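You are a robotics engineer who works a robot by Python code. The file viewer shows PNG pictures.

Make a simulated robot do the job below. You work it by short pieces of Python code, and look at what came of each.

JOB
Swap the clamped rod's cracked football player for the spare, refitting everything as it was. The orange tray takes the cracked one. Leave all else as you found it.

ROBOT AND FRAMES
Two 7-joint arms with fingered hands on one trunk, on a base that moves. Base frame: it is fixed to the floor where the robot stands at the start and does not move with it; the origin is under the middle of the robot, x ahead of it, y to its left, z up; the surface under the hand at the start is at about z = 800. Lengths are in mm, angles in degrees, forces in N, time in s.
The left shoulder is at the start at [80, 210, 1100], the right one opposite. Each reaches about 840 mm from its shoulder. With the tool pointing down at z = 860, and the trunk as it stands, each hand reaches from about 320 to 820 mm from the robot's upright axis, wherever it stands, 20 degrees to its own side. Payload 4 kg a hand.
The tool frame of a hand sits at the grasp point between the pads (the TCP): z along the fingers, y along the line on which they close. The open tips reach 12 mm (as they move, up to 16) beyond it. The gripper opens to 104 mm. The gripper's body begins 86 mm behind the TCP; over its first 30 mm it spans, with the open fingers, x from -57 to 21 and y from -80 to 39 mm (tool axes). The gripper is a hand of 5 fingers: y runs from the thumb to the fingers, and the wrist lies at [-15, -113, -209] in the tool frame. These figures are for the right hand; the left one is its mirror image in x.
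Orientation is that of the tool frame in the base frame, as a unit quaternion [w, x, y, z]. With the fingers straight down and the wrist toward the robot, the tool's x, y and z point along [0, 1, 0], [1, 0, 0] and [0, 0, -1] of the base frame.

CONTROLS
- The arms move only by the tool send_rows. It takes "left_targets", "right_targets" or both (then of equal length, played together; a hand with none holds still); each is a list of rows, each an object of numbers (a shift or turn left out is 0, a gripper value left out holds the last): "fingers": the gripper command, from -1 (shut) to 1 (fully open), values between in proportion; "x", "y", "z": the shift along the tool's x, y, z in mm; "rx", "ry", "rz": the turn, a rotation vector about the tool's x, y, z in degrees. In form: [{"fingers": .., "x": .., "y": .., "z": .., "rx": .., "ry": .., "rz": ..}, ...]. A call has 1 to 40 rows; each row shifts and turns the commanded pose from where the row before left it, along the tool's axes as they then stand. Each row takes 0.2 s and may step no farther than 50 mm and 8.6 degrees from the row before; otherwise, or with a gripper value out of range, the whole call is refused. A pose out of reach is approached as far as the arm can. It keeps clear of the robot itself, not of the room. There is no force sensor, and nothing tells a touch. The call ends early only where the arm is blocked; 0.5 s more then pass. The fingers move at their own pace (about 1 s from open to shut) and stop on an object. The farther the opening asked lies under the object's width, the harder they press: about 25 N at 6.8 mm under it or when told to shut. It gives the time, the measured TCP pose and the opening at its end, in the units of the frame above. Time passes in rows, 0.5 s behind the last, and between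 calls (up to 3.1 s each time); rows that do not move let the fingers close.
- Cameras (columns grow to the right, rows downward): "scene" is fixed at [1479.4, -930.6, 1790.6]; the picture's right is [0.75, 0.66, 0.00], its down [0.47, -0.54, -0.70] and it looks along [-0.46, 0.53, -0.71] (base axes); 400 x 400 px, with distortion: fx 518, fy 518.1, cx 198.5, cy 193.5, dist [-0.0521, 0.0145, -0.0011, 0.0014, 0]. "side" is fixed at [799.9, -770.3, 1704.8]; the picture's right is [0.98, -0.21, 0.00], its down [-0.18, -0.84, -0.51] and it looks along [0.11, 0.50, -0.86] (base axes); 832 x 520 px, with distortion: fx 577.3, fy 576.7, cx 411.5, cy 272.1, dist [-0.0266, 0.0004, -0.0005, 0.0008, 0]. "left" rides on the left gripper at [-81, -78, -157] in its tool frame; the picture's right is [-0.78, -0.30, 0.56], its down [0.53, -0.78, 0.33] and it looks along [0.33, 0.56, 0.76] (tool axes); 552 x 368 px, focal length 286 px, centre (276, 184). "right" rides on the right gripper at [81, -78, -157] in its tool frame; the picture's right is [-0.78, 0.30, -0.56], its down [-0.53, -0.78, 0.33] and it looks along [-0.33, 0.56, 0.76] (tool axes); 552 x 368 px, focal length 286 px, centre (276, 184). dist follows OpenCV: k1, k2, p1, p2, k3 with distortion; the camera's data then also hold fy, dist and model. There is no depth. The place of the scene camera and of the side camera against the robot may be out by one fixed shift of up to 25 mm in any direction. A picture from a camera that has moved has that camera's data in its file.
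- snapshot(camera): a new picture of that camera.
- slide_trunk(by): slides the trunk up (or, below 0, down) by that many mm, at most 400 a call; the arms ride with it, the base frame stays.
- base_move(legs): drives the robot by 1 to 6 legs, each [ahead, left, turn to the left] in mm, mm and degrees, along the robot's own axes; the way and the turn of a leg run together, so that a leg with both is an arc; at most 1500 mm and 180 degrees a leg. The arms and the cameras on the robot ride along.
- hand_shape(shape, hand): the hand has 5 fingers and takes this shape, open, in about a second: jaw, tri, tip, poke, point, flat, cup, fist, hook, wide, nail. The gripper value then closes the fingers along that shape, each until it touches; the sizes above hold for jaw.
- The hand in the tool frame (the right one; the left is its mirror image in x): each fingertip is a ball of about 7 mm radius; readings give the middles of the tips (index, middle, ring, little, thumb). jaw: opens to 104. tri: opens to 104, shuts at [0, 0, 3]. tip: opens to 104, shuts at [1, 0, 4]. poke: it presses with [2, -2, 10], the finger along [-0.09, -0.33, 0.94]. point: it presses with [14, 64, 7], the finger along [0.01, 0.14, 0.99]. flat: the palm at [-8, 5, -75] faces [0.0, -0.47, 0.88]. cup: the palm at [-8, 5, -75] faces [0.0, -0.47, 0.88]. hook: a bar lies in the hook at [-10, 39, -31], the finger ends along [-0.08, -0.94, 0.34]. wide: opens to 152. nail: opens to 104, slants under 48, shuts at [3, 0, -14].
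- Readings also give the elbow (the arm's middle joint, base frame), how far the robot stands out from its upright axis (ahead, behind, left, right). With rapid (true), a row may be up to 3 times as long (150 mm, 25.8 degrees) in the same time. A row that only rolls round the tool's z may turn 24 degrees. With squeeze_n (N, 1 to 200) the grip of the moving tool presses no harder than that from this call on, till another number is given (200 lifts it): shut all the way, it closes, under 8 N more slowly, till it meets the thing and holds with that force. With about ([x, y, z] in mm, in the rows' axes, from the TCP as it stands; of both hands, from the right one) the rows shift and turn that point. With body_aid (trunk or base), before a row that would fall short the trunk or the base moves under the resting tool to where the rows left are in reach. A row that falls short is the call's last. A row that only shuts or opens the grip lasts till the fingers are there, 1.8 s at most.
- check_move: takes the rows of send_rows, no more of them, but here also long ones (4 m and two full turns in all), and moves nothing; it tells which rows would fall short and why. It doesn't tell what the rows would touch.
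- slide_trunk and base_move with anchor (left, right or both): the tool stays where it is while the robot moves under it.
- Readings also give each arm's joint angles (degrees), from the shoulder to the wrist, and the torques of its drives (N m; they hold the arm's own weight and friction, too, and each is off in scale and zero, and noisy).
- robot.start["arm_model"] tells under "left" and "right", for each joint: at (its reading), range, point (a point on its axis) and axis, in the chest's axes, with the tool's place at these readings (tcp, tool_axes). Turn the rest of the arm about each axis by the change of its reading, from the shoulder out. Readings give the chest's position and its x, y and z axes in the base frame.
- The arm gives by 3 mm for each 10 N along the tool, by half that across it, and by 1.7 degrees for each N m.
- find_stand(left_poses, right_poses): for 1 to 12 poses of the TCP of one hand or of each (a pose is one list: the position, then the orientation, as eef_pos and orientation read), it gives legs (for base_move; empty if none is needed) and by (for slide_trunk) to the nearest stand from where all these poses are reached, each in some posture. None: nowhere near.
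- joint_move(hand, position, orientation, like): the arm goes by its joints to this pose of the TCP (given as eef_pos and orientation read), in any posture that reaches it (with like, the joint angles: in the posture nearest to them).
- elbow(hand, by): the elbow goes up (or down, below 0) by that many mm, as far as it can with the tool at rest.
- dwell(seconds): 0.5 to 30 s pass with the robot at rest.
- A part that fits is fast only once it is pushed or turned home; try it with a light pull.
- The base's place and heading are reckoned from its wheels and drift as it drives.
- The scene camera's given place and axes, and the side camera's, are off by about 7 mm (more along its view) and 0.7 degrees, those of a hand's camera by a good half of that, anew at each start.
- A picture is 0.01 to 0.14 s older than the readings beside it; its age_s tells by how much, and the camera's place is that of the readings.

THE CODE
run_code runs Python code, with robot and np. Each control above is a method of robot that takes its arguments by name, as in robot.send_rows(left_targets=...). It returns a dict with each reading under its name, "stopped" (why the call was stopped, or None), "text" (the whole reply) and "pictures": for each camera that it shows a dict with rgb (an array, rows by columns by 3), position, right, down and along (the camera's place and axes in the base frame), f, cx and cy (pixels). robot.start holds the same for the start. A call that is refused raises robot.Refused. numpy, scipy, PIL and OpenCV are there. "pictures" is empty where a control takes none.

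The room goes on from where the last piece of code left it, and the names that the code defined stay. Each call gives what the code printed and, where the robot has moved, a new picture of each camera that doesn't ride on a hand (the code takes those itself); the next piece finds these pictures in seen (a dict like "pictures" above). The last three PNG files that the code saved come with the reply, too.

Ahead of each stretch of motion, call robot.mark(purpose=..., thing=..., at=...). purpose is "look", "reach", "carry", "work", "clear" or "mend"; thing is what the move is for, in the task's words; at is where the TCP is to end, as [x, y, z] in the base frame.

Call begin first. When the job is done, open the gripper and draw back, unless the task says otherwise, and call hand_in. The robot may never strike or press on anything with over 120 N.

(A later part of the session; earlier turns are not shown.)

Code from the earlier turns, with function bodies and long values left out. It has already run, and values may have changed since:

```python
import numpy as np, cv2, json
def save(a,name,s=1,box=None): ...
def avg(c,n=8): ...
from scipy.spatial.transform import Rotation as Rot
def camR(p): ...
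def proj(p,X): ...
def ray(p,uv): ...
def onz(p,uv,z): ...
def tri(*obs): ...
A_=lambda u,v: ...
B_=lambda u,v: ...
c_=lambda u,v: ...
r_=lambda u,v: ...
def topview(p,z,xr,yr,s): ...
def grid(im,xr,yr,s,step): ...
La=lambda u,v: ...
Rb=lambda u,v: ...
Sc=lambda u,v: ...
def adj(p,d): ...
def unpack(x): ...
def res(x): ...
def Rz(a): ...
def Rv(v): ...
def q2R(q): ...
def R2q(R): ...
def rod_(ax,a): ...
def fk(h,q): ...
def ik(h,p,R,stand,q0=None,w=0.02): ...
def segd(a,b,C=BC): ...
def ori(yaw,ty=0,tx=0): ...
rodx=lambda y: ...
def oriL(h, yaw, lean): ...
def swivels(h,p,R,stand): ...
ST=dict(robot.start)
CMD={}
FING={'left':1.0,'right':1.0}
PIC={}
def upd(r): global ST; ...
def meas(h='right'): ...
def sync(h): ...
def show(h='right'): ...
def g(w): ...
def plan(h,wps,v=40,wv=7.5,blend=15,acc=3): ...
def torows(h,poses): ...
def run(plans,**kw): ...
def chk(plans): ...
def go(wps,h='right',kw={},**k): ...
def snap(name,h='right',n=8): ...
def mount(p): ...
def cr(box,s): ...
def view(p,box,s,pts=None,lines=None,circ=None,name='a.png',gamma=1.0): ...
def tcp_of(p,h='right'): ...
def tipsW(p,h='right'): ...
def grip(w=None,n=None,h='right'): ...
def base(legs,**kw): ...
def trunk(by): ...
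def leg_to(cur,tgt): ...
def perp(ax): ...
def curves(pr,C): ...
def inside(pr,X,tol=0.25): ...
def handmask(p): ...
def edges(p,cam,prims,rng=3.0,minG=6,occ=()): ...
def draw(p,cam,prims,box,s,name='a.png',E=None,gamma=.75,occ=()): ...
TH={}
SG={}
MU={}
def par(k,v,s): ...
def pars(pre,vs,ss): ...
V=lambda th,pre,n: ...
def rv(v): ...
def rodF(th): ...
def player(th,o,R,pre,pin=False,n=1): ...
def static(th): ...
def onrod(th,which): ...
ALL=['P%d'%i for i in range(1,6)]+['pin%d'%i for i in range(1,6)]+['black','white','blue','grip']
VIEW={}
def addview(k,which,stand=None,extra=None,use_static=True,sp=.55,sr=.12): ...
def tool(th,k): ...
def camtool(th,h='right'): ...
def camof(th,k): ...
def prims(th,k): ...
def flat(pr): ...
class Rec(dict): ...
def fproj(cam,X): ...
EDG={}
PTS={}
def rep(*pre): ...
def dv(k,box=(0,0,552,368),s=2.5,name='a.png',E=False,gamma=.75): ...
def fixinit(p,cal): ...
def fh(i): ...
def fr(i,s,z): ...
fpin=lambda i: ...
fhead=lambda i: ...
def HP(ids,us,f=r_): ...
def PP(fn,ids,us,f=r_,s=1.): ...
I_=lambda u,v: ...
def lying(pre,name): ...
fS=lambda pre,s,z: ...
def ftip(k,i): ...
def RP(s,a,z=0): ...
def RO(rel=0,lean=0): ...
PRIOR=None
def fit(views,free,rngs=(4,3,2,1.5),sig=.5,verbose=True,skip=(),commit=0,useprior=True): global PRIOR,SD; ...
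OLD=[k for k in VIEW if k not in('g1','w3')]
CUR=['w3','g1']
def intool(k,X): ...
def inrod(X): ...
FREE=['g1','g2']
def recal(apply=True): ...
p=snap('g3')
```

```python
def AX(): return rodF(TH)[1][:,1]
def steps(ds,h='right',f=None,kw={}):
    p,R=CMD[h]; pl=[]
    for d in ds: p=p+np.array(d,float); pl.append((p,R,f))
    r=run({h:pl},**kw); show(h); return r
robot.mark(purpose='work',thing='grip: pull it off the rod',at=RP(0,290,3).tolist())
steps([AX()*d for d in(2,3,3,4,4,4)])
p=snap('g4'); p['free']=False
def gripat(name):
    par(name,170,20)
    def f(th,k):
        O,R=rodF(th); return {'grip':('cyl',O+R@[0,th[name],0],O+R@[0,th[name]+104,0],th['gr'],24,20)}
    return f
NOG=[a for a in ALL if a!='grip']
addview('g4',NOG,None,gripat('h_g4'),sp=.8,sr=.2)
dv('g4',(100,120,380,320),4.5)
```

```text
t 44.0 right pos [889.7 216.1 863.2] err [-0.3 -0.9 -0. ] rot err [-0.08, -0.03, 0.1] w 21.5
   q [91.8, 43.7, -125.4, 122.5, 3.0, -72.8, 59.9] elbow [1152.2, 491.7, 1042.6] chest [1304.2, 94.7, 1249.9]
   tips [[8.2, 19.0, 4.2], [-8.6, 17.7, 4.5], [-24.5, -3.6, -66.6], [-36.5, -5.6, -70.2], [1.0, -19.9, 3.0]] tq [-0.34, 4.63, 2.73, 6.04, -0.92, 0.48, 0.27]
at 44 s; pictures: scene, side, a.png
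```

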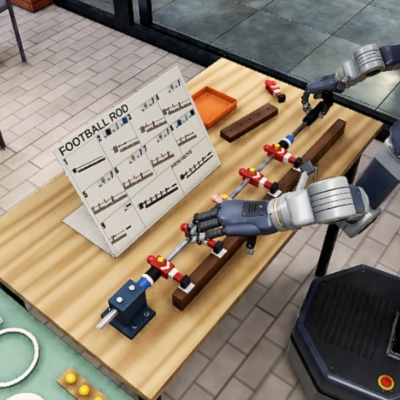

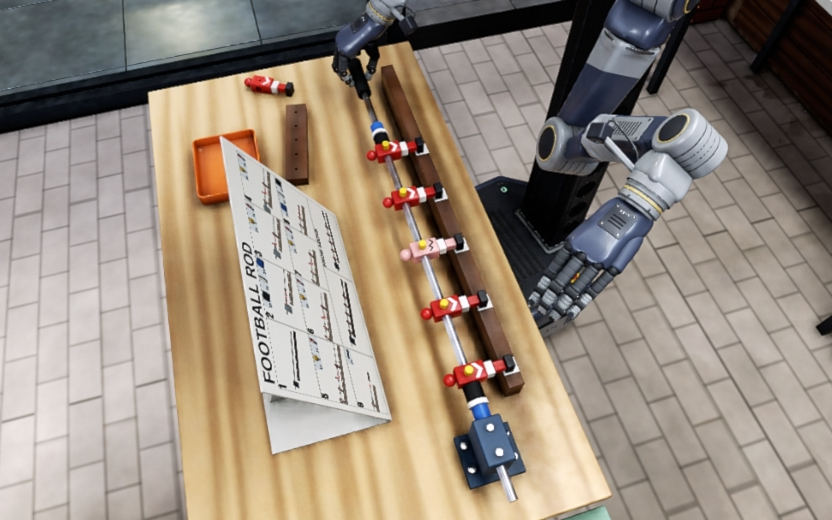

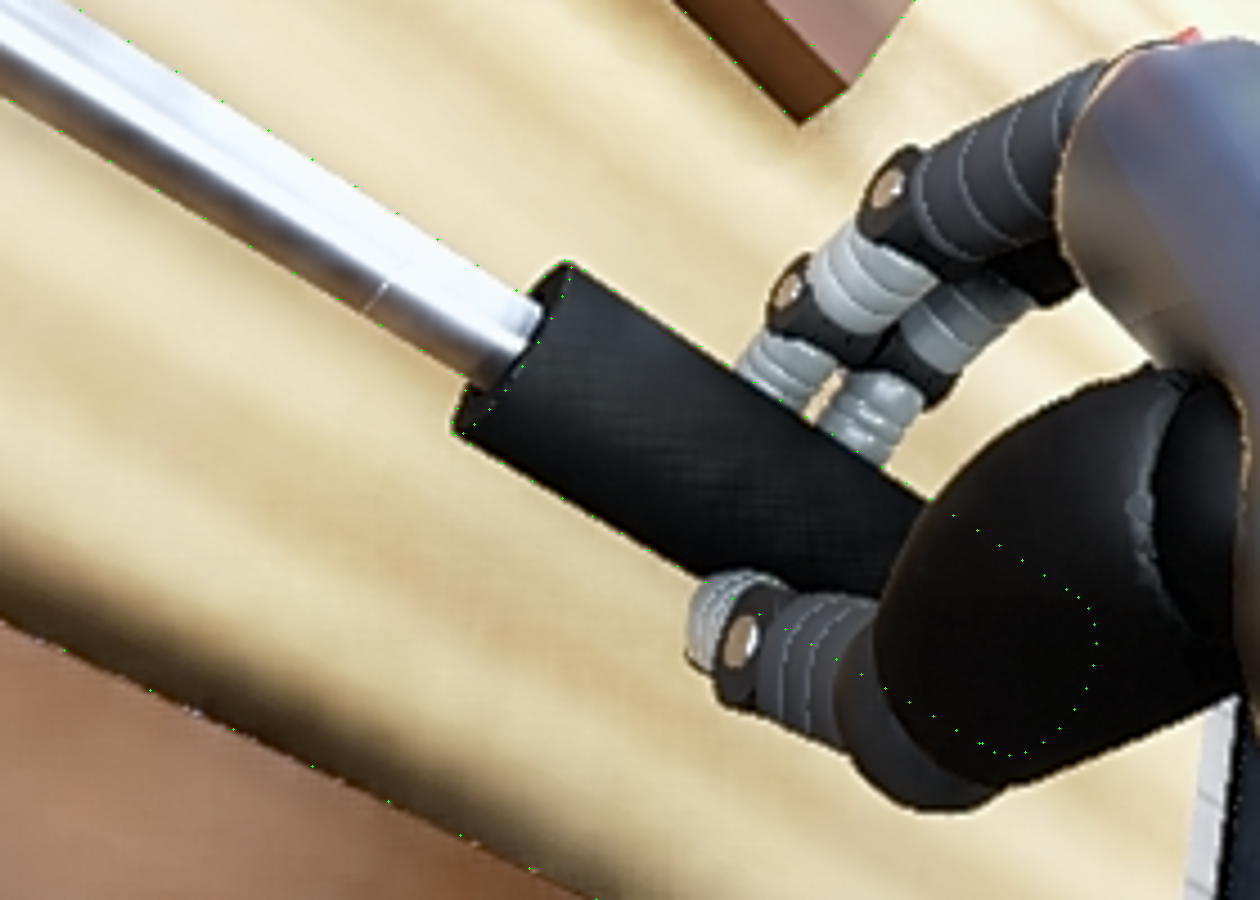

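```python
go([(CMD['right'][0]+AX()*68,None)],v=15)
p=snap('g5')
view(p,(100,120,380,320),4.5,gamma=.6); save(p['rgb'],'b.png',2)
```

```text
t 45.8 right pos [886.5 283.9 863.4] err [-1.3 -1.1  0.1] rot err [-0.08, -0.03, 0.1] w 21.5
   q [94.9, 64.7, -128.7, 122.7, 11.7, -57.3, 68.1] elbow [1153.8, 557.6, 1132.9] chest [1303.2, 95.6, 1249.8]
   tips [[8.2, 19.0, 4.2], [-8.6, 17.7, 4.5], [-24.5, -3.6, -66.6], [-36.5, -5.6, -70.2], [1.0, -19.9, 3.0]] tq [-0.38, 6.3, 2.87, 4.55, -0.73, 0.36, 0.27]
at 46 s; pictures: scene, side, a.png, b.png
```

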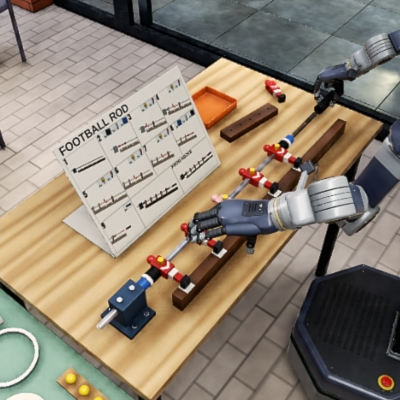

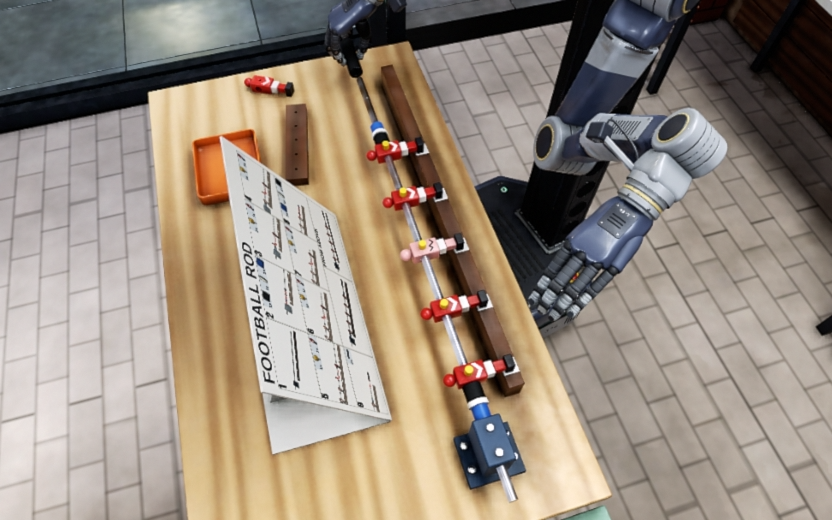

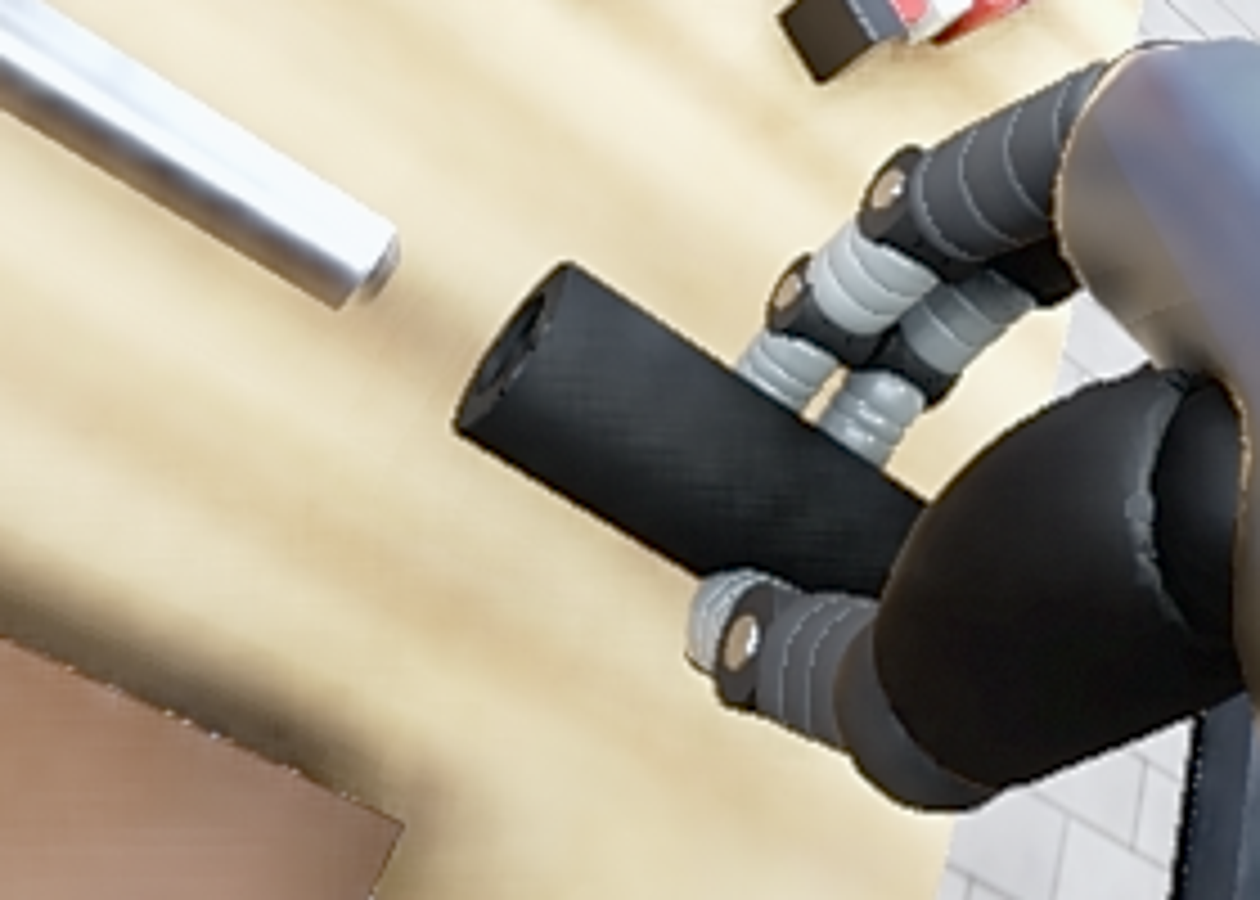

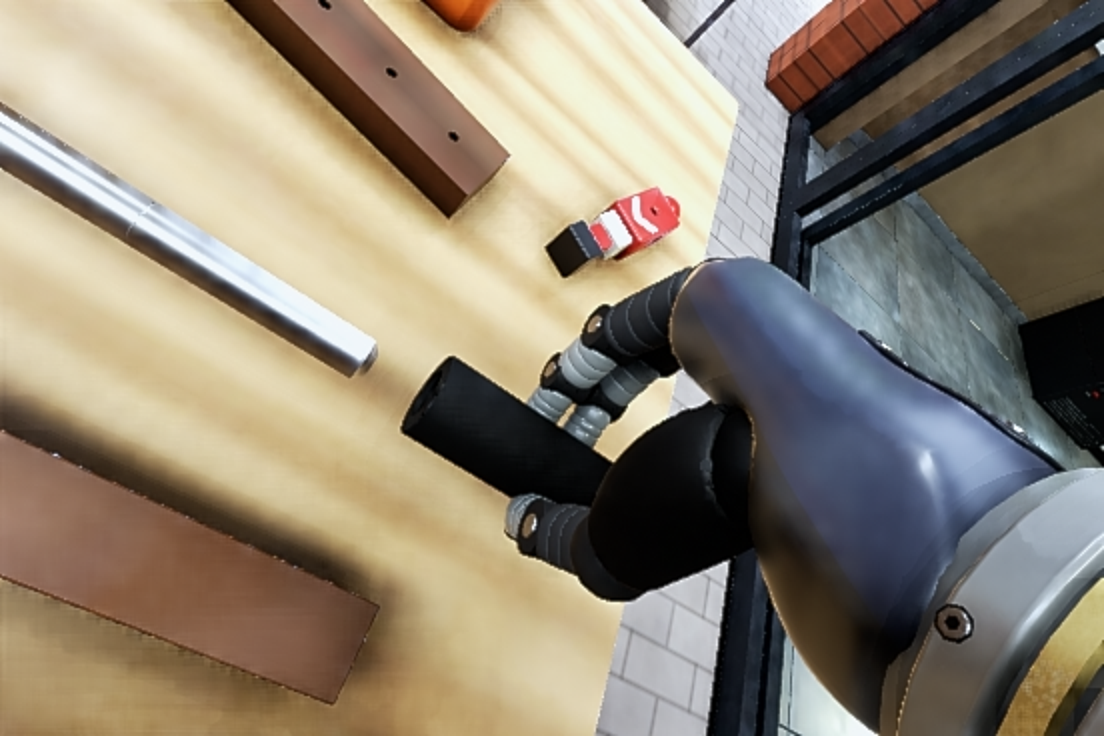

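```python
par('rend',216,3)
_static0=static
def static(th):
    P_=_static0(th); O,R=rodF(th); L=lambda *v:O+R@np.array(v,float)
    P_['rod']=('cyl',L(0,-500,0),L(0,60,0),th['rr'],0,110)
    P_['rod2']=('cyl',L(0,60,0),L(0,th['rend'],0),th['rr'],0,60)
    P_['rodc']=('circ',L(0,th['rend']+.02,0),R[:,1],th['rr']+.02,20)
    return P_
DIM={'grip':lambda th:(th['g2']-th['g0'],th['gr']),'blue':lambda th:(th['b1']-th['w1'],th['br']),'white':lambda th:(th['w1']-th['k1']-.6,th['wr']),'black':lambda th:(th['k1']-th['k0'],th['kr'])}
def cylprim(th,part,c,ax):   # c: middle of the inner face
    L,r=DIM[part](th); return ('cyl',c,c+ax*L,r,32,max(3,int(L/2.5)))
def heldpose(th,k,pre):      # part frame (s,a,z) in the base frame
    t,R=tool(th,k); x=V(th,pre,6); return t+R@x[:3], R@NOM[pre]@rv(x[3:])
NOM={}
def held(k,part,c_world,R_world,pre=None,sp=(3,3,3),sr=(3,3,3),k0=None):
    pre=pre or 'h_'+k+'_'; t,R=tool(TH,k0 or k); NOM[pre]=R.T@R_world; pars(pre,list(R.T@(c_world-t))+[0,0,0],list(sp)+list(sr))
    def f(th,k):
        c,Rp=heldpose(th,k,pre)
        return player(th,c,Rp,'H',n=2) if part=='player' else {'H':cylprim(th,part,c,Rp[:,1])}
    return f
def both(*fs):
    def f(th,k):
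        P_={}
        for g_ in fs: P_.update(g_(th,k))
        return P_
    return f
SPARE=lying('Sb','S')
addview('g5',NOG); FREE.append('g5')
VIEW['g5']['extra']=both(SPARE,held('g5','grip',RP(0,TH['g0']),rodF(TH)[1],k0='g3'))
CUR+=['g5']; fit(CUR,'all',rngs=(4,3,2,1.5,1.5)); rep('O*','ryaw','rpit','tab','mR*','rend','h_g5*','n_g5*')
c,Rp=heldpose(TH,'g5','h_g5_'); print('grip mouth in rod',inrod(c),'tcp',inrod(tool(TH,'g5')[0]),'cmd',inrod(CMD['right'][0]),'g3 mouth in tool',intool('g3',RP(0,TH['g0'])))
dv('g5',(100,120,380,320),4.5,E=True,gamma=.6)
```

```text
w3:594/0.14 g1:380/0.14 g2:328/0.15 g5:358/0.09
O0=896.38(0.74) O1=-1.88(0.72) O2=860.60(1.14) ryaw=1.87(0.14) rpit=0.02(0.04) tab=800.86(1.14) mR0=2.50(0.77) mR1=-5.39(0.74) mR2=-4.80(1.14) mR3=-0.32(0.06) mR4=-0.19(0.06) mR5=-0.10(0.14) rend=216.34(0.28) n_g5_0=0.04(0.34) n_g5_1=0.75(0.32) n_g5_2=0.56(0.28) n_g5_3=0.08(0.08) n_g5_4=0.01(0.06) n_g5_5=-0.08(0.06) h_g5_0=48.48(0.70) h_g5_1=1.58(0.82) h_g5_2=2.55(1.32) h_g5_3=0.15(0.53) h_g5_4=0.00(3.00) h_g5_5=-0.69(0.37)
grip mouth in rod [ -1.4 238.8   0.7] tcp [ -0.  287.2   3.3] cmd [  0.8 287.    2.5] g3 mouth in tool [48.5  0.9  3.2]
at 46 s; pictures: a.png
```

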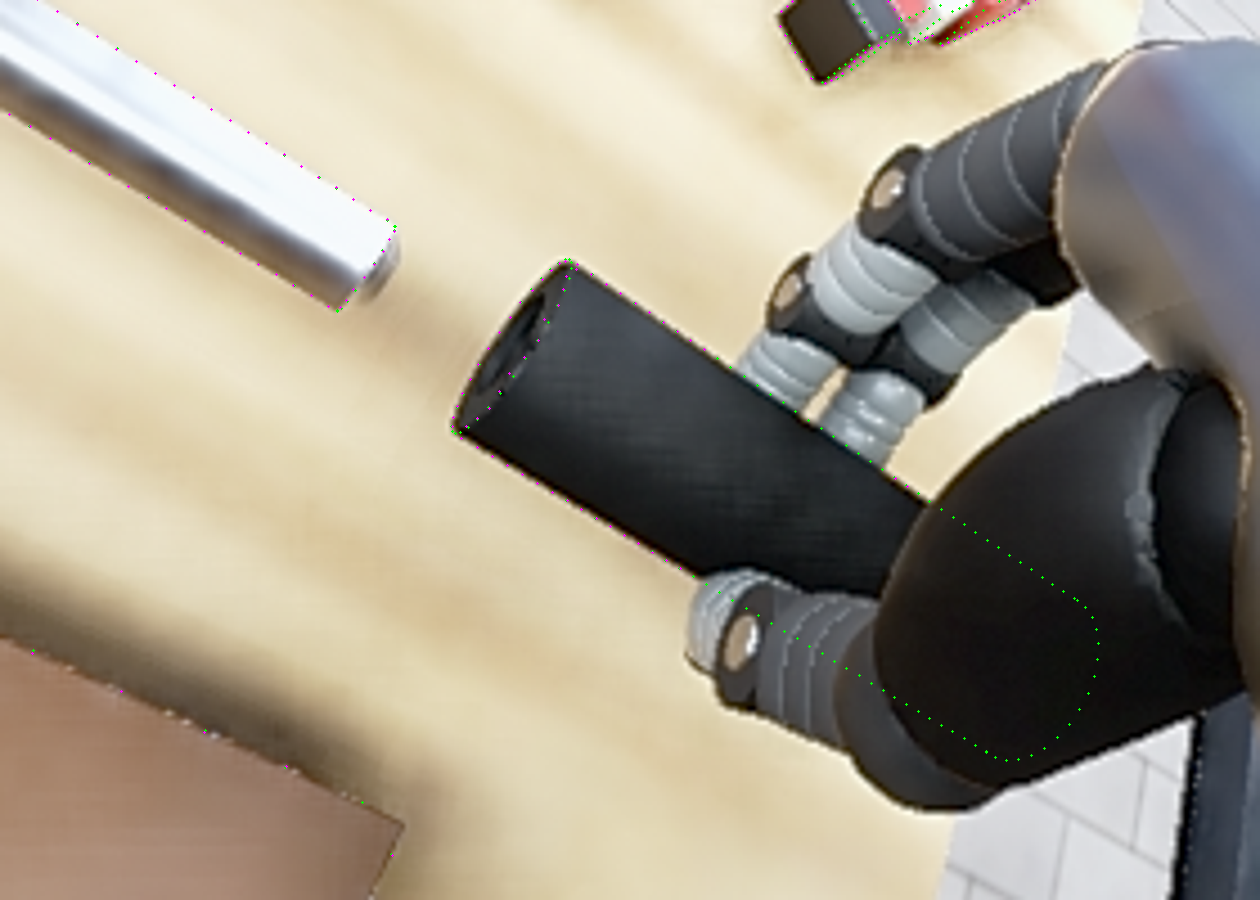

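```python
PARK={}
p0=CMD['right'][0].copy(); tg=np.array([813,286,p0[2]-45.2])
robot.mark(purpose='carry',thing='grip',at=tg.tolist())
def setdown(via,tg,R=None,v=30):
    R=CMD['right'][1] if R is None else R
    pl=plan('right',list(via)+[(tg+[0,0,7],R)],v=v)
    pl+=[(tg+[0,0,2.5],R,pl[-1][2]),(tg+[0,0,.6],R,pl[-1][2]),(tg,R,pl[-1][2])]
    run({'right':pl}); show()
setdown([(tg+[6,0,35],None)],tg)
p=snap('g6'); p['free']=False; PARK['grip']=[CMD['right'][0].copy(),CMD['right'][1].copy()]
def release(w):
    p,R=CMD['right']; w0=ST['right_gripper_width']
    run({'right':[(p,R,g(w0-2)),(p,R,g(w0+3)),(p,R,g((w0+3+w)/2)),(p,R,g(w))]}); show()
release(38)
p=snap('g7')
a=view(PIC['g6'],(140,140,340,300),3.5,name=None,gamma=.6); b=view(PIC['g7'],(140,140,340,300),3.5,name=None,gamma=.6); save(np.hstack([a,b]),'a.png')
```

```text
t 47.9 right pos [814.2 285.6 819. ] err [ 1.2 -0.4  0.9] rot err [-0.08, -0.03, 0.1] w 20.9
   q [82.9, 60.5, -121.1, 104.3, 16.7, -50.4, 65.0] elbow [1101.0, 535.8, 1111.5] chest [1304.4, 95.1, 1250.4]
   tips [[8.1, 18.8, 3.7], [-8.6, 17.7, 4.5], [-24.5, -3.6, -66.6], [-36.5, -5.6, -70.2], [-1.0, -19.0, 3.4]] tq [0.02, 7.8, 3.48, 4.09, -0.54, 0.22, 0.27]
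t 49.8 right pos [814.4 285.7 818.9] err [ 1.4 -0.3  0.8] rot err [-0.08, -0.03, 0.1] w 37.3
   q [82.9, 60.5, -121.1, 104.3, 16.8, -50.5, 65.0] elbow [1101.0, 535.8, 1111.5] chest [1304.4, 95.1, 1250.4]
   tips [[8.0, 25.9, 4.0], [-9.4, 26.4, 3.8], [-24.2, -8.5, -56.8], [-35.2, -8.0, -62.2], [-0.1, -27.5, 2.9]] tq [-0.53, 8.43, 3.69, 3.88, -0.57, 0.4, 0.23]
at 50 s; pictures: scene, side, a.png
```

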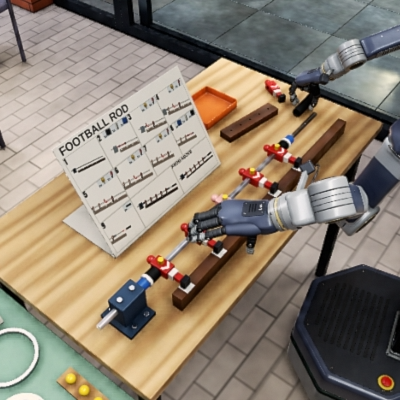

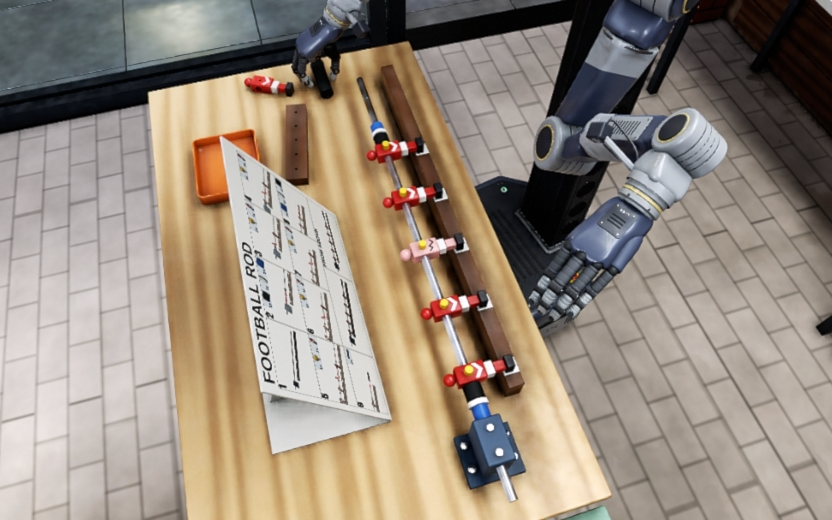

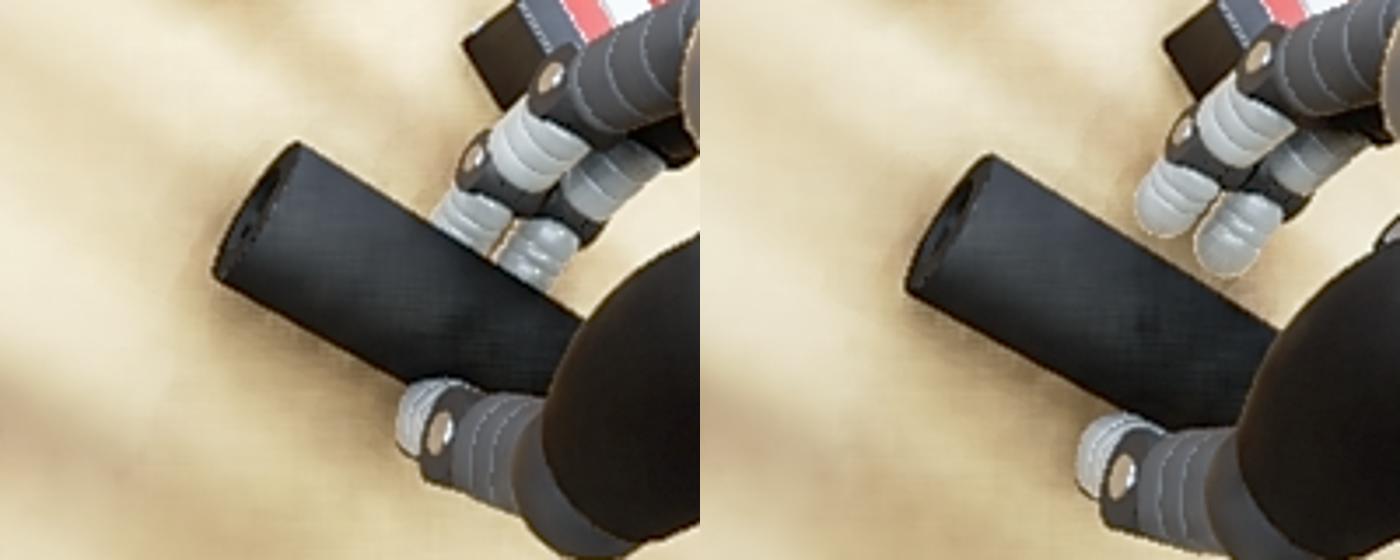

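```python
p=snap('g8')
a=view(PIC['g7'],(140,140,340,300),3.5,name=None,gamma=.6); b=view(PIC['g8'],(140,140,340,300),3.5,name=None,gamma=.6); save(np.hstack([a,b]),'a.png')
def ontable(part,pre,c,yaw):   # c: middle of the inner face
    pars(pre,[c[0],c[1],yaw,0],[5,5,5,1.0])
    def f(th,k):
        x=V(th,pre,4); return {'T'+part:cylprim(th,part,np.array([x[0],x[1],th['tab']+DIM[part](th)[1]+x[3]]),rv([0,0,x[2]])[:,1])}
    return f
addview('g8',NOG); FREE.append('g8')
t,R=tool(TH,'g8'); GRIPT=ontable('grip','Tg',t+R@[48.5,-1.5,3],TH['ryaw'])
VIEW['g8']['extra']=both(SPARE,GRIPT); CUR+=['g8']
fit(CUR,'all',rngs=(4,3,2,1.5,1.5)); rep('O*','ryaw','rpit','tab','mR*','Tg*','n_g8*')
print('mouth in tool',intool('g8',[TH['Tg0'],TH['Tg1'],TH['tab']+TH['gr']+TH['Tg3']])); recal(False)
dv('g8',name='b.png')
```

```text
w3:594/0.15 g1:381/0.14 g2:332/0.16 g5:360/0.08 g8:247/0.11
O0=896.49(0.73) O1=-1.94(0.71) O2=860.62(1.13) ryaw=1.89(0.13) rpit=0.02(0.04) tab=800.88(1.14) mR0=2.54(0.74) mR1=-5.41(0.72) mR2=-4.89(1.14) mR3=-0.32(0.06) mR4=-0.20(0.05) mR5=-0.09(0.13) n_g8_0=-0.15(0.30) n_g8_1=0.13(0.30) n_g8_2=0.43(0.31) n_g8_3=0.05(0.07) n_g8_4=0.02(0.09) n_g8_5=-0.10(0.06) Tg0=818.44(0.85) Tg1=238.49(0.72) Tg2=3.36(0.23) Tg3=1.03(0.63)
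mouth in tool [47.9 -3.4  2.5]
cmd offset [-0.16, -0.15, 0.38, -0.03, 0.0, 0.01] rms 0.75
at 50 s; pictures: a.png, b.png
```

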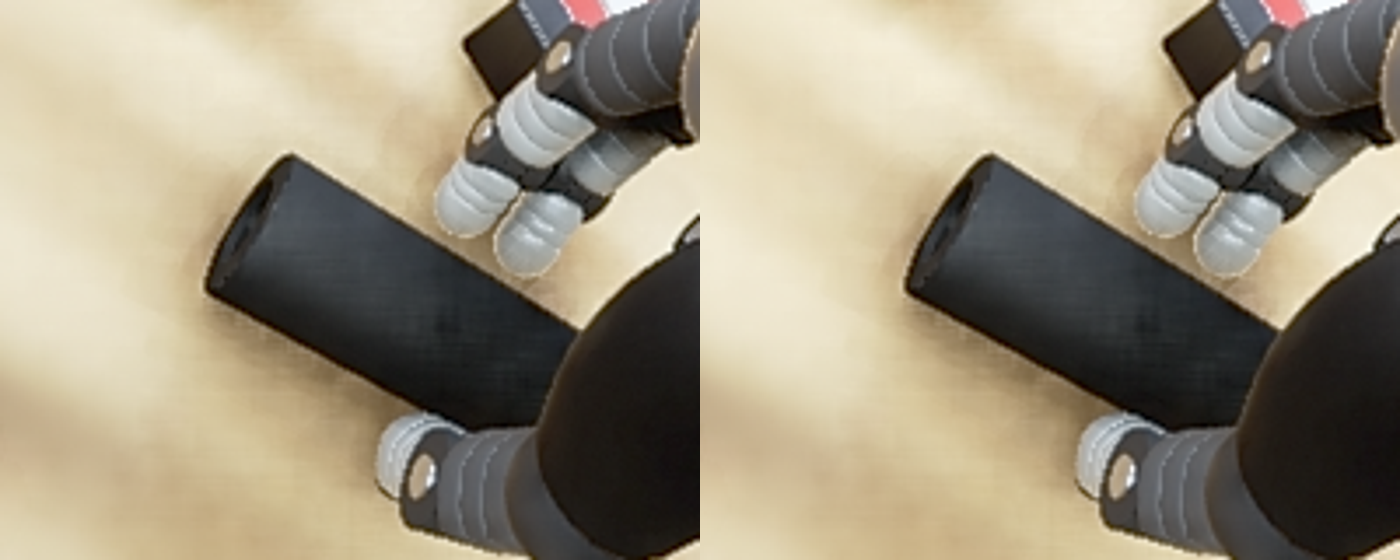

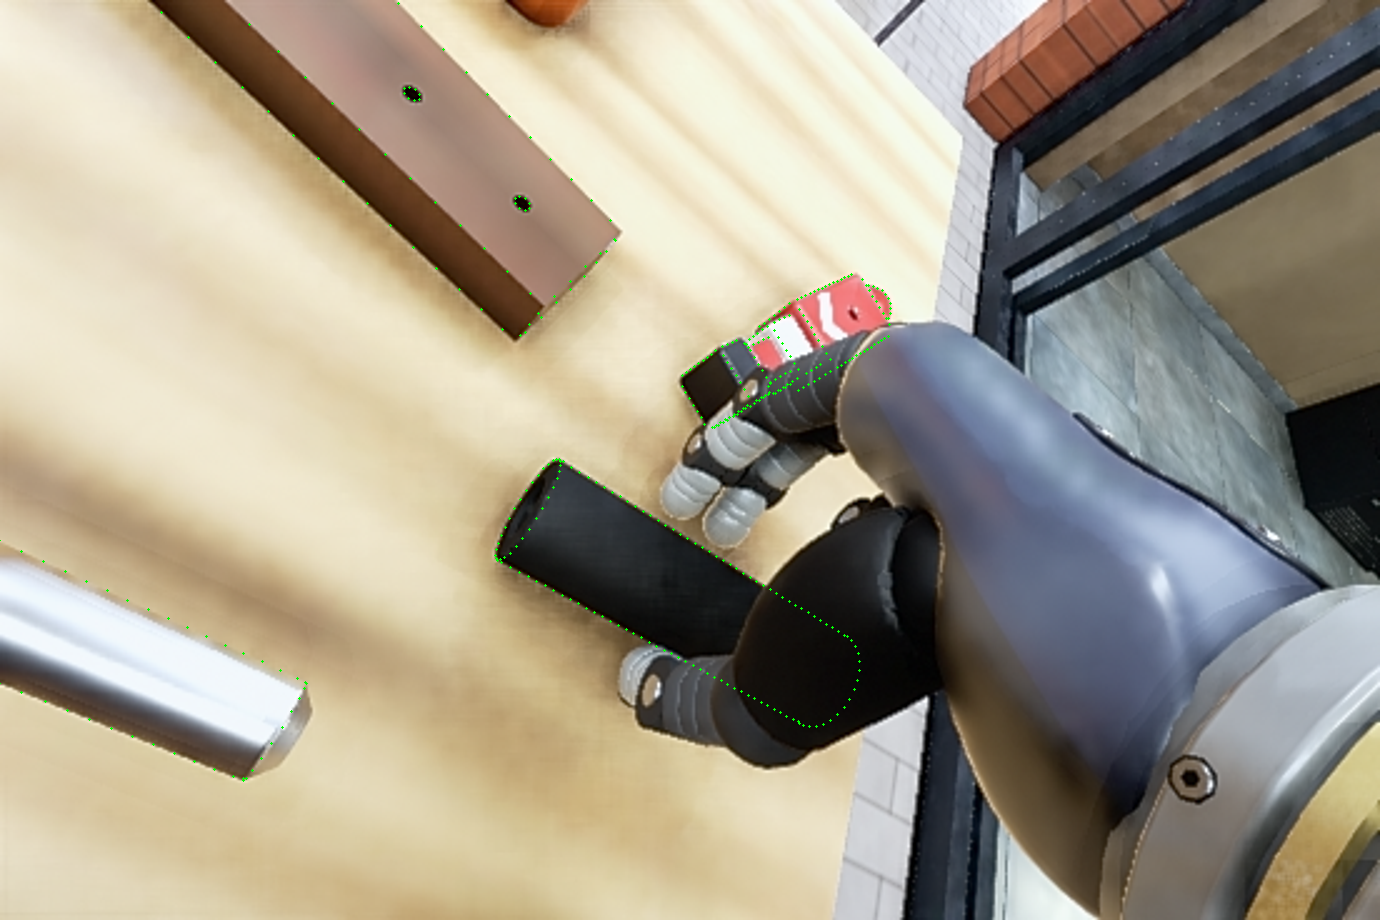

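```python
def tcp_for(X,R,off=(0,0,3.5)): return np.array(X,float)-R@np.array(off,float)
RR=RO(0,10); tg=tcp_for(RP(0,63.5,0),RR)
robot.mark(purpose='clear',thing='grip',at=[815,280,900])
p0,R_=CMD['right']
pl=[(p0+[1.5,0,1],R_,g(46))]; sv=CMD['right']; CMD['right']=[pl[0][0],R_]; FING['right']=g(46)
pl+=plan('right',[(p0+[2,-2,75],None,50),(tg+[0,0,50],RR,60)],v=40); CMD['right']=sv
chk({'right':pl})
robot.mark(purpose='reach',thing='blue spacer',at=tg.tolist())
run({'right':pl}); show()
upd(robot.hand_shape(shape='tip',hand='right')); FING['right']=1.0
p=snap('b1'); addview('b1',NOG,None,both(SPARE,GRIPT)); FREE.append('b1'); CUR+=['b1']
fit(CUR,'all',rngs=(3,2,1.5)); rep('O*','ryaw','rpit','tab','mR*','Tg*','n_b1*','k*','w*','b1','br'); recal(False)
dv('b1')
```

```text
check: every row is in reach
right fingertips at the last pose, as now bent (base frame): [[869.0, 52.0, 909.0], [868.0, 69.0, 912.0], [902.0, 75.0, 975.0], [902.0, 85.0, 982.0], [921.0, 62.0, 911.0]]
t 52.5 right pos [895.1  60.4 915. ] err [ 0.7 -0.5  0.9] rot err [0.14, 0.26, -0.16] w 59.1
   q [20.5, 53.6, -94.6, 108.8, 16.4, -109.4, 86.6] elbow [939.8, 330.3, 1073.5] chest [1303.3, 92.8, 1249.4]
   tips [[9.1, 37.4, 3.7], [-8.0, 37.2, 3.8], [-24.5, -7.5, -55.6], [-35.2, -8.0, -62.2], [0.6, -37.1, 3.2]] tq [-0.01, 8.06, 3.2, 3.22, -0.88, -0.11, 0.27]
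w3:592/0.15 g1:381/0.14 g2:332/0.17 g5:358/0.09 g8:246/0.12 b1:479/0.26
O0=896.17(0.70) O1=-1.98(0.68) O2=860.70(1.07) ryaw=1.75(0.11) rpit=0.02(0.04) k0=14.93(0.15) k1=43.25(0.08) kr=14.80(0.06) w1=51.46(0.09) wr=15.24(0.06) b1=73.48(0.10) br=12.72(0.06) tab=800.87(1.07) mR0=2.59(0.71) mR1=-5.60(0.70) mR2=-5.15(1.08) mR3=-0.32(0.05) mR4=-0.20(0.05) mR5=0.03(0.11) Tg0=818.31(0.82) Tg1=238.83(0.69) Tg2=3.23(0.18) Tg3=0.34(0.48) n_b1_0=0.77(0.35) n_b1_1=-0.08(0.30) n_b1_2=0.35(0.25) n_b1_3=0.02(0.06) n_b1_4=0.01(0.06) n_b1_5=0.04(0.05)
cmd offset [0.01, -0.24, 0.38, -0.02, 0.05, 0.0] rms 0.77
at 56 s; pictures: scene, side, a.png
```

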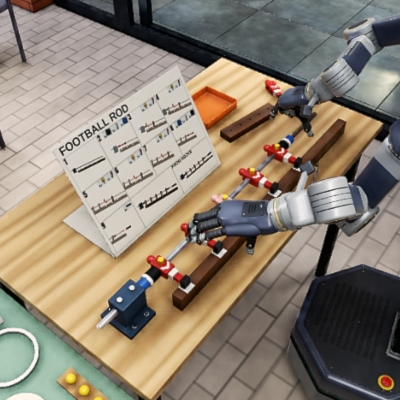

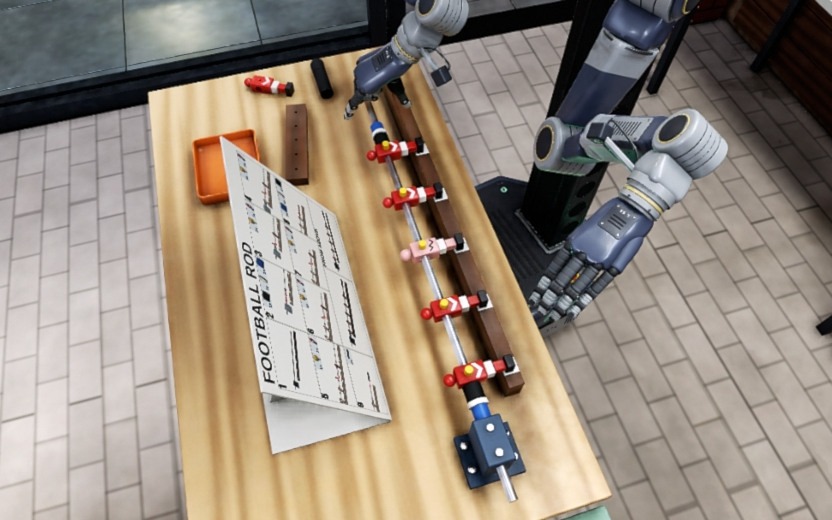

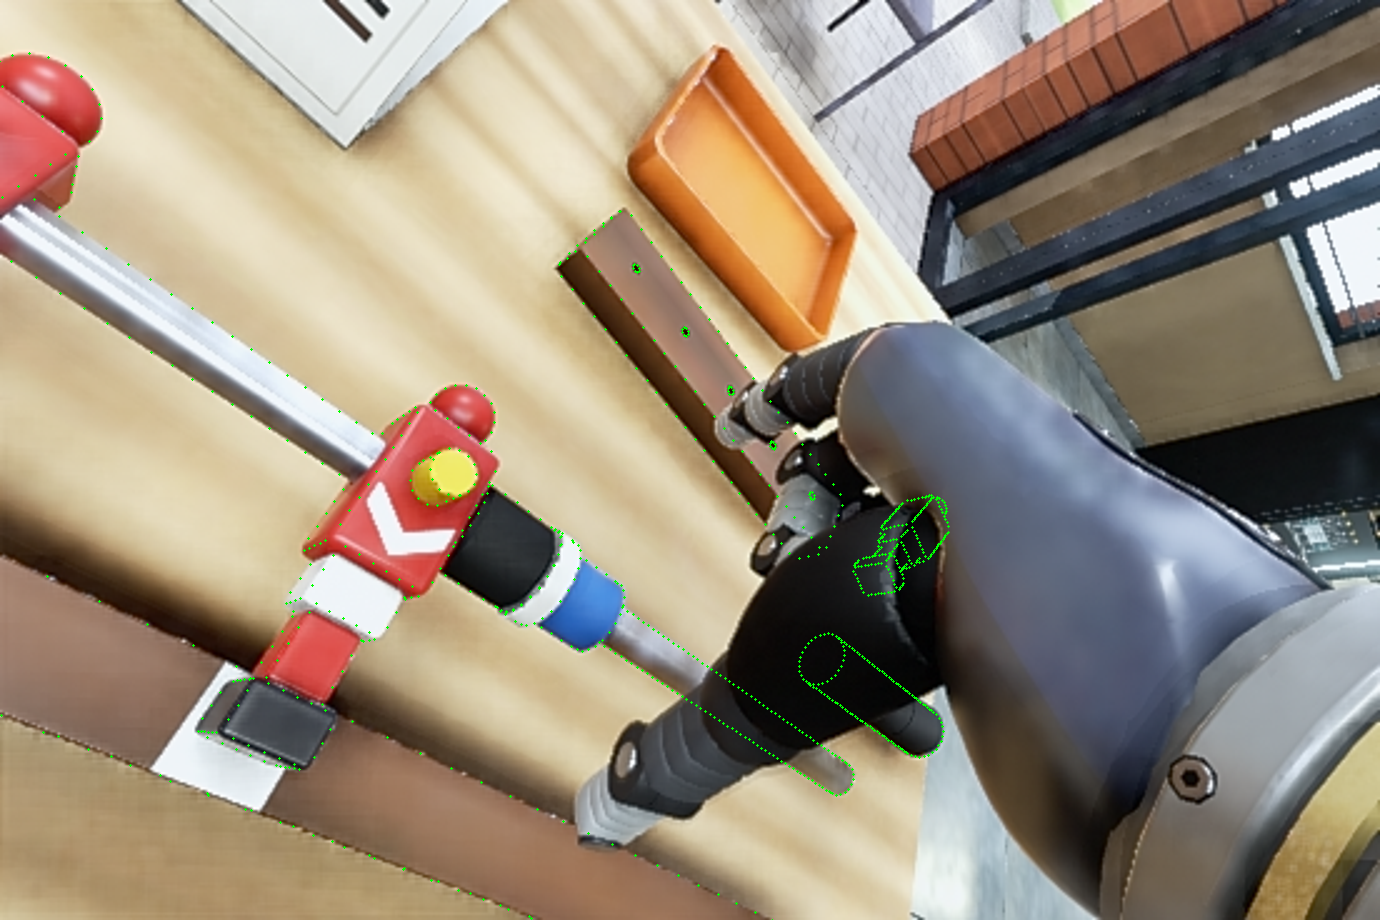

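```python
RR=RO(0,10); tg=tcp_for(RP(0,63.5,0),RR)-[0.6,0,0.4]
go([(tg+[0,0,25],RR,46),(tg,RR,42)],v=25)
p=snap('b2'); addview('b2',NOG,None,both(SPARE,GRIPT)); FREE.append('b2')
fit(['b2'],['n_b2*'],rngs=(3,2,1.5)); t,R=tool(TH,'b2'); print('pinch in rod',inrod(t+R@[0,0,3.5])); rep('n_b2*')
dv('b2',(100,100,380,320),4.5,E=True)
```

```text
t 59.2 right pos [892.9  61.3 866.1] err [-0.8  0.4  2.3] rot err [-0.03, 0.25, -0.02] w 47.6
   q [23.0, 50.2, -101.5, 103.4, 12.0, -101.7, 89.0] elbow [951.5, 338.8, 1060.8] chest [1303.2, 92.9, 1249.3]
   tips [[-0.3, 28.8, 4.3], [-8.6, -3.6, -47.3], [-24.5, -7.5, -55.6], [-35.2, -8.0, -62.2], [0.2, -31.8, 3.4]] tq [-0.37, 8.54, 3.49, 4.51, -0.82, -0.32, 0.23]
b2:388/0.25
pinch in rod [-1.1 63.9  1.1]
n_b2_0=0.29(0.05) n_b2_1=0.09(0.04) n_b2_2=-0.01(0.09) n_b2_3=-0.01(0.04) n_b2_4=0.02(0.03) n_b2_5=0.09(0.02)
at 59 s; pictures: scene, side, a.png
```

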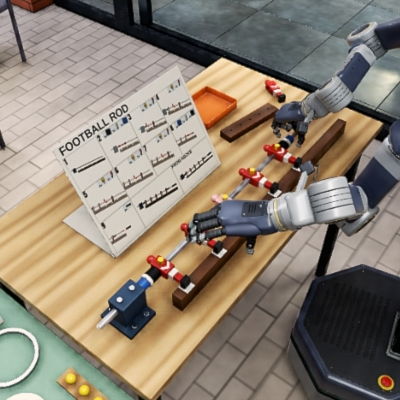

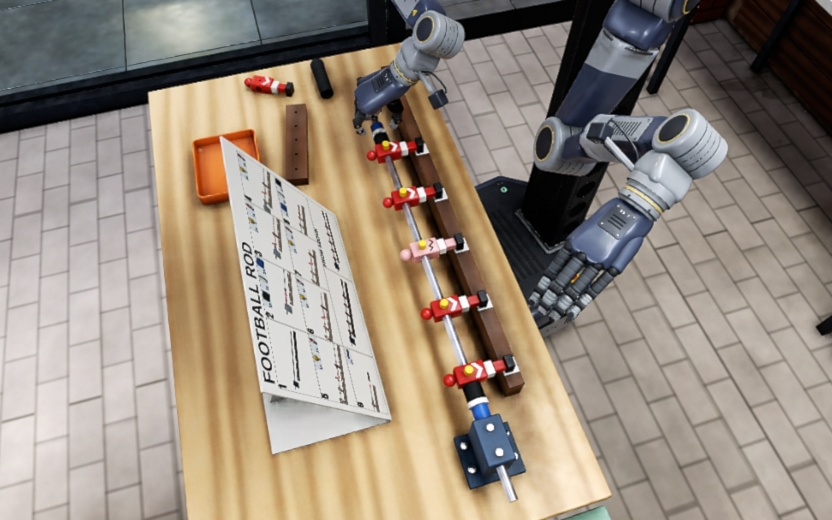

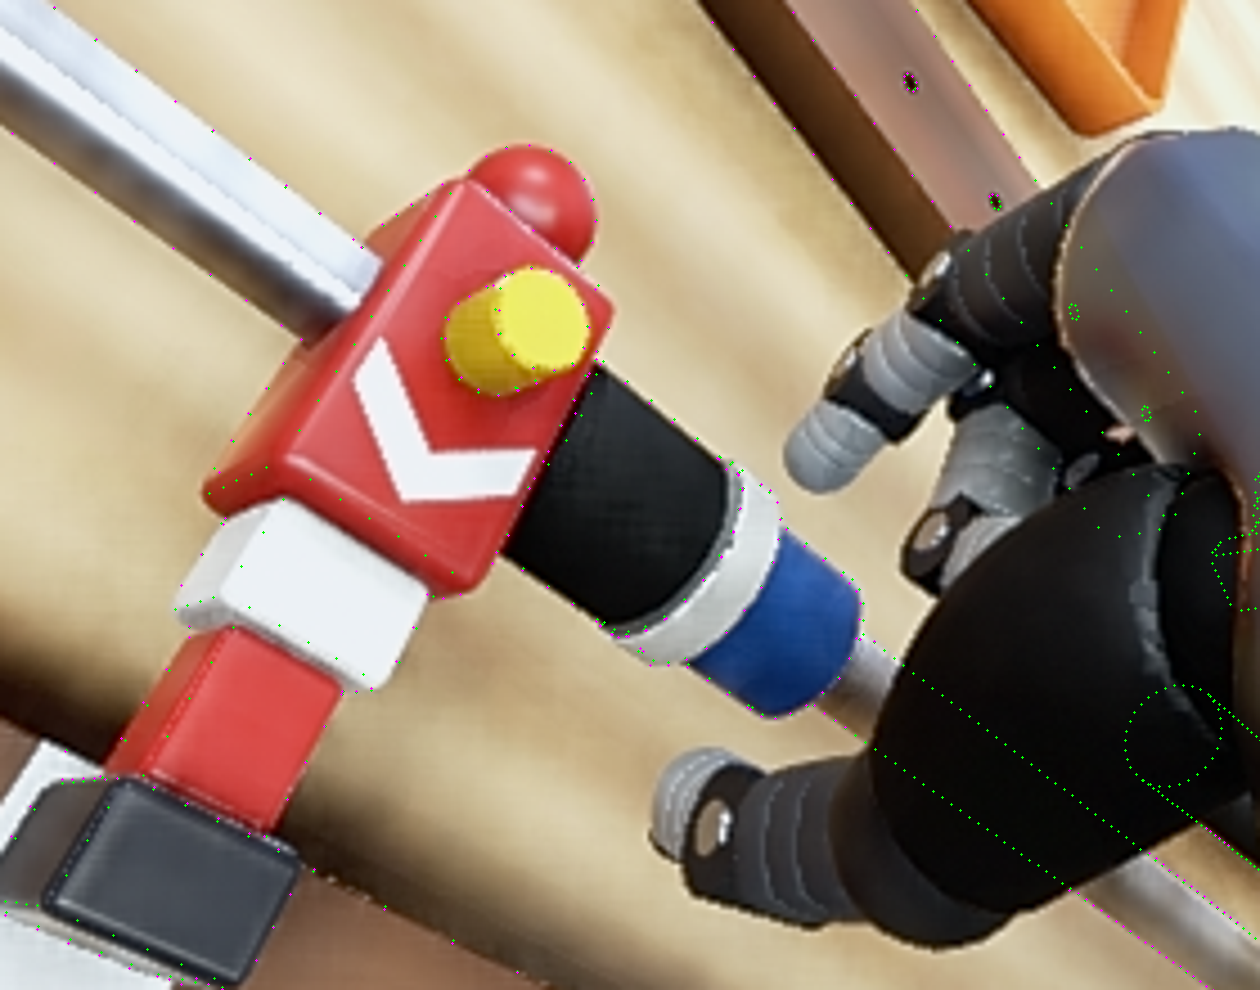

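```python
def RD_(s,a,z): return rodF(TH)[1]@np.array([s,a,z],float)
def pinch(d,n):
    p,R=CMD['right']; p=p+np.array(d,float); w=(FING['right']+1)*52
    pl=([(p,R,g(w-4))] if np.linalg.norm(d)>.3 else [])+[(p,R,-1.0)]
    run({'right':pl},squeeze_n=n); show()
pinch(RD_(0.9,0,-1.2),12)
p=snap('b3'); p['free']=False; addview('b3',NOG,None,None,sp=.8,sr=.2)
fit(['b3'],['n_b3*'],rngs=(3,2,1.5)); t,R=tool(TH,'b3'); print('pinch in rod',inrod(t+R@[0,0,3.5]),'cmd',inrod(tcp_for(CMD['right'][0],-CMD['right'][1])))
dv('b3',(100,100,380,320),4.5,E=False)
```

```text
t 61.3 right pos [894.8  60.9 862.6] err [ 0.2 -0.   0. ] rot err [-0.02, 0.09, -0.04] w 20.7
   q [22.9, 49.9, -101.7, 103.3, 11.7, -101.7, 89.2] elbow [954.2, 336.1, 1060.9] chest [1303.8, 93.1, 1249.3]
   tips [[0.4, 16.7, 4.2], [-7.3, -4.3, -53.9], [-24.7, -6.6, -62.3], [-35.9, -8.2, -67.9], [0.6, -16.9, 3.2]] tq [-0.1, 9.27, 3.77, 3.69, -1.34, -0.15, 0.32]
b3:362/0.23
pinch in rod [ 0.9 63.9 -0.9] cmd [ 0.3 63.5 -1.6]
at 61 s; pictures: scene, side, a.png
```

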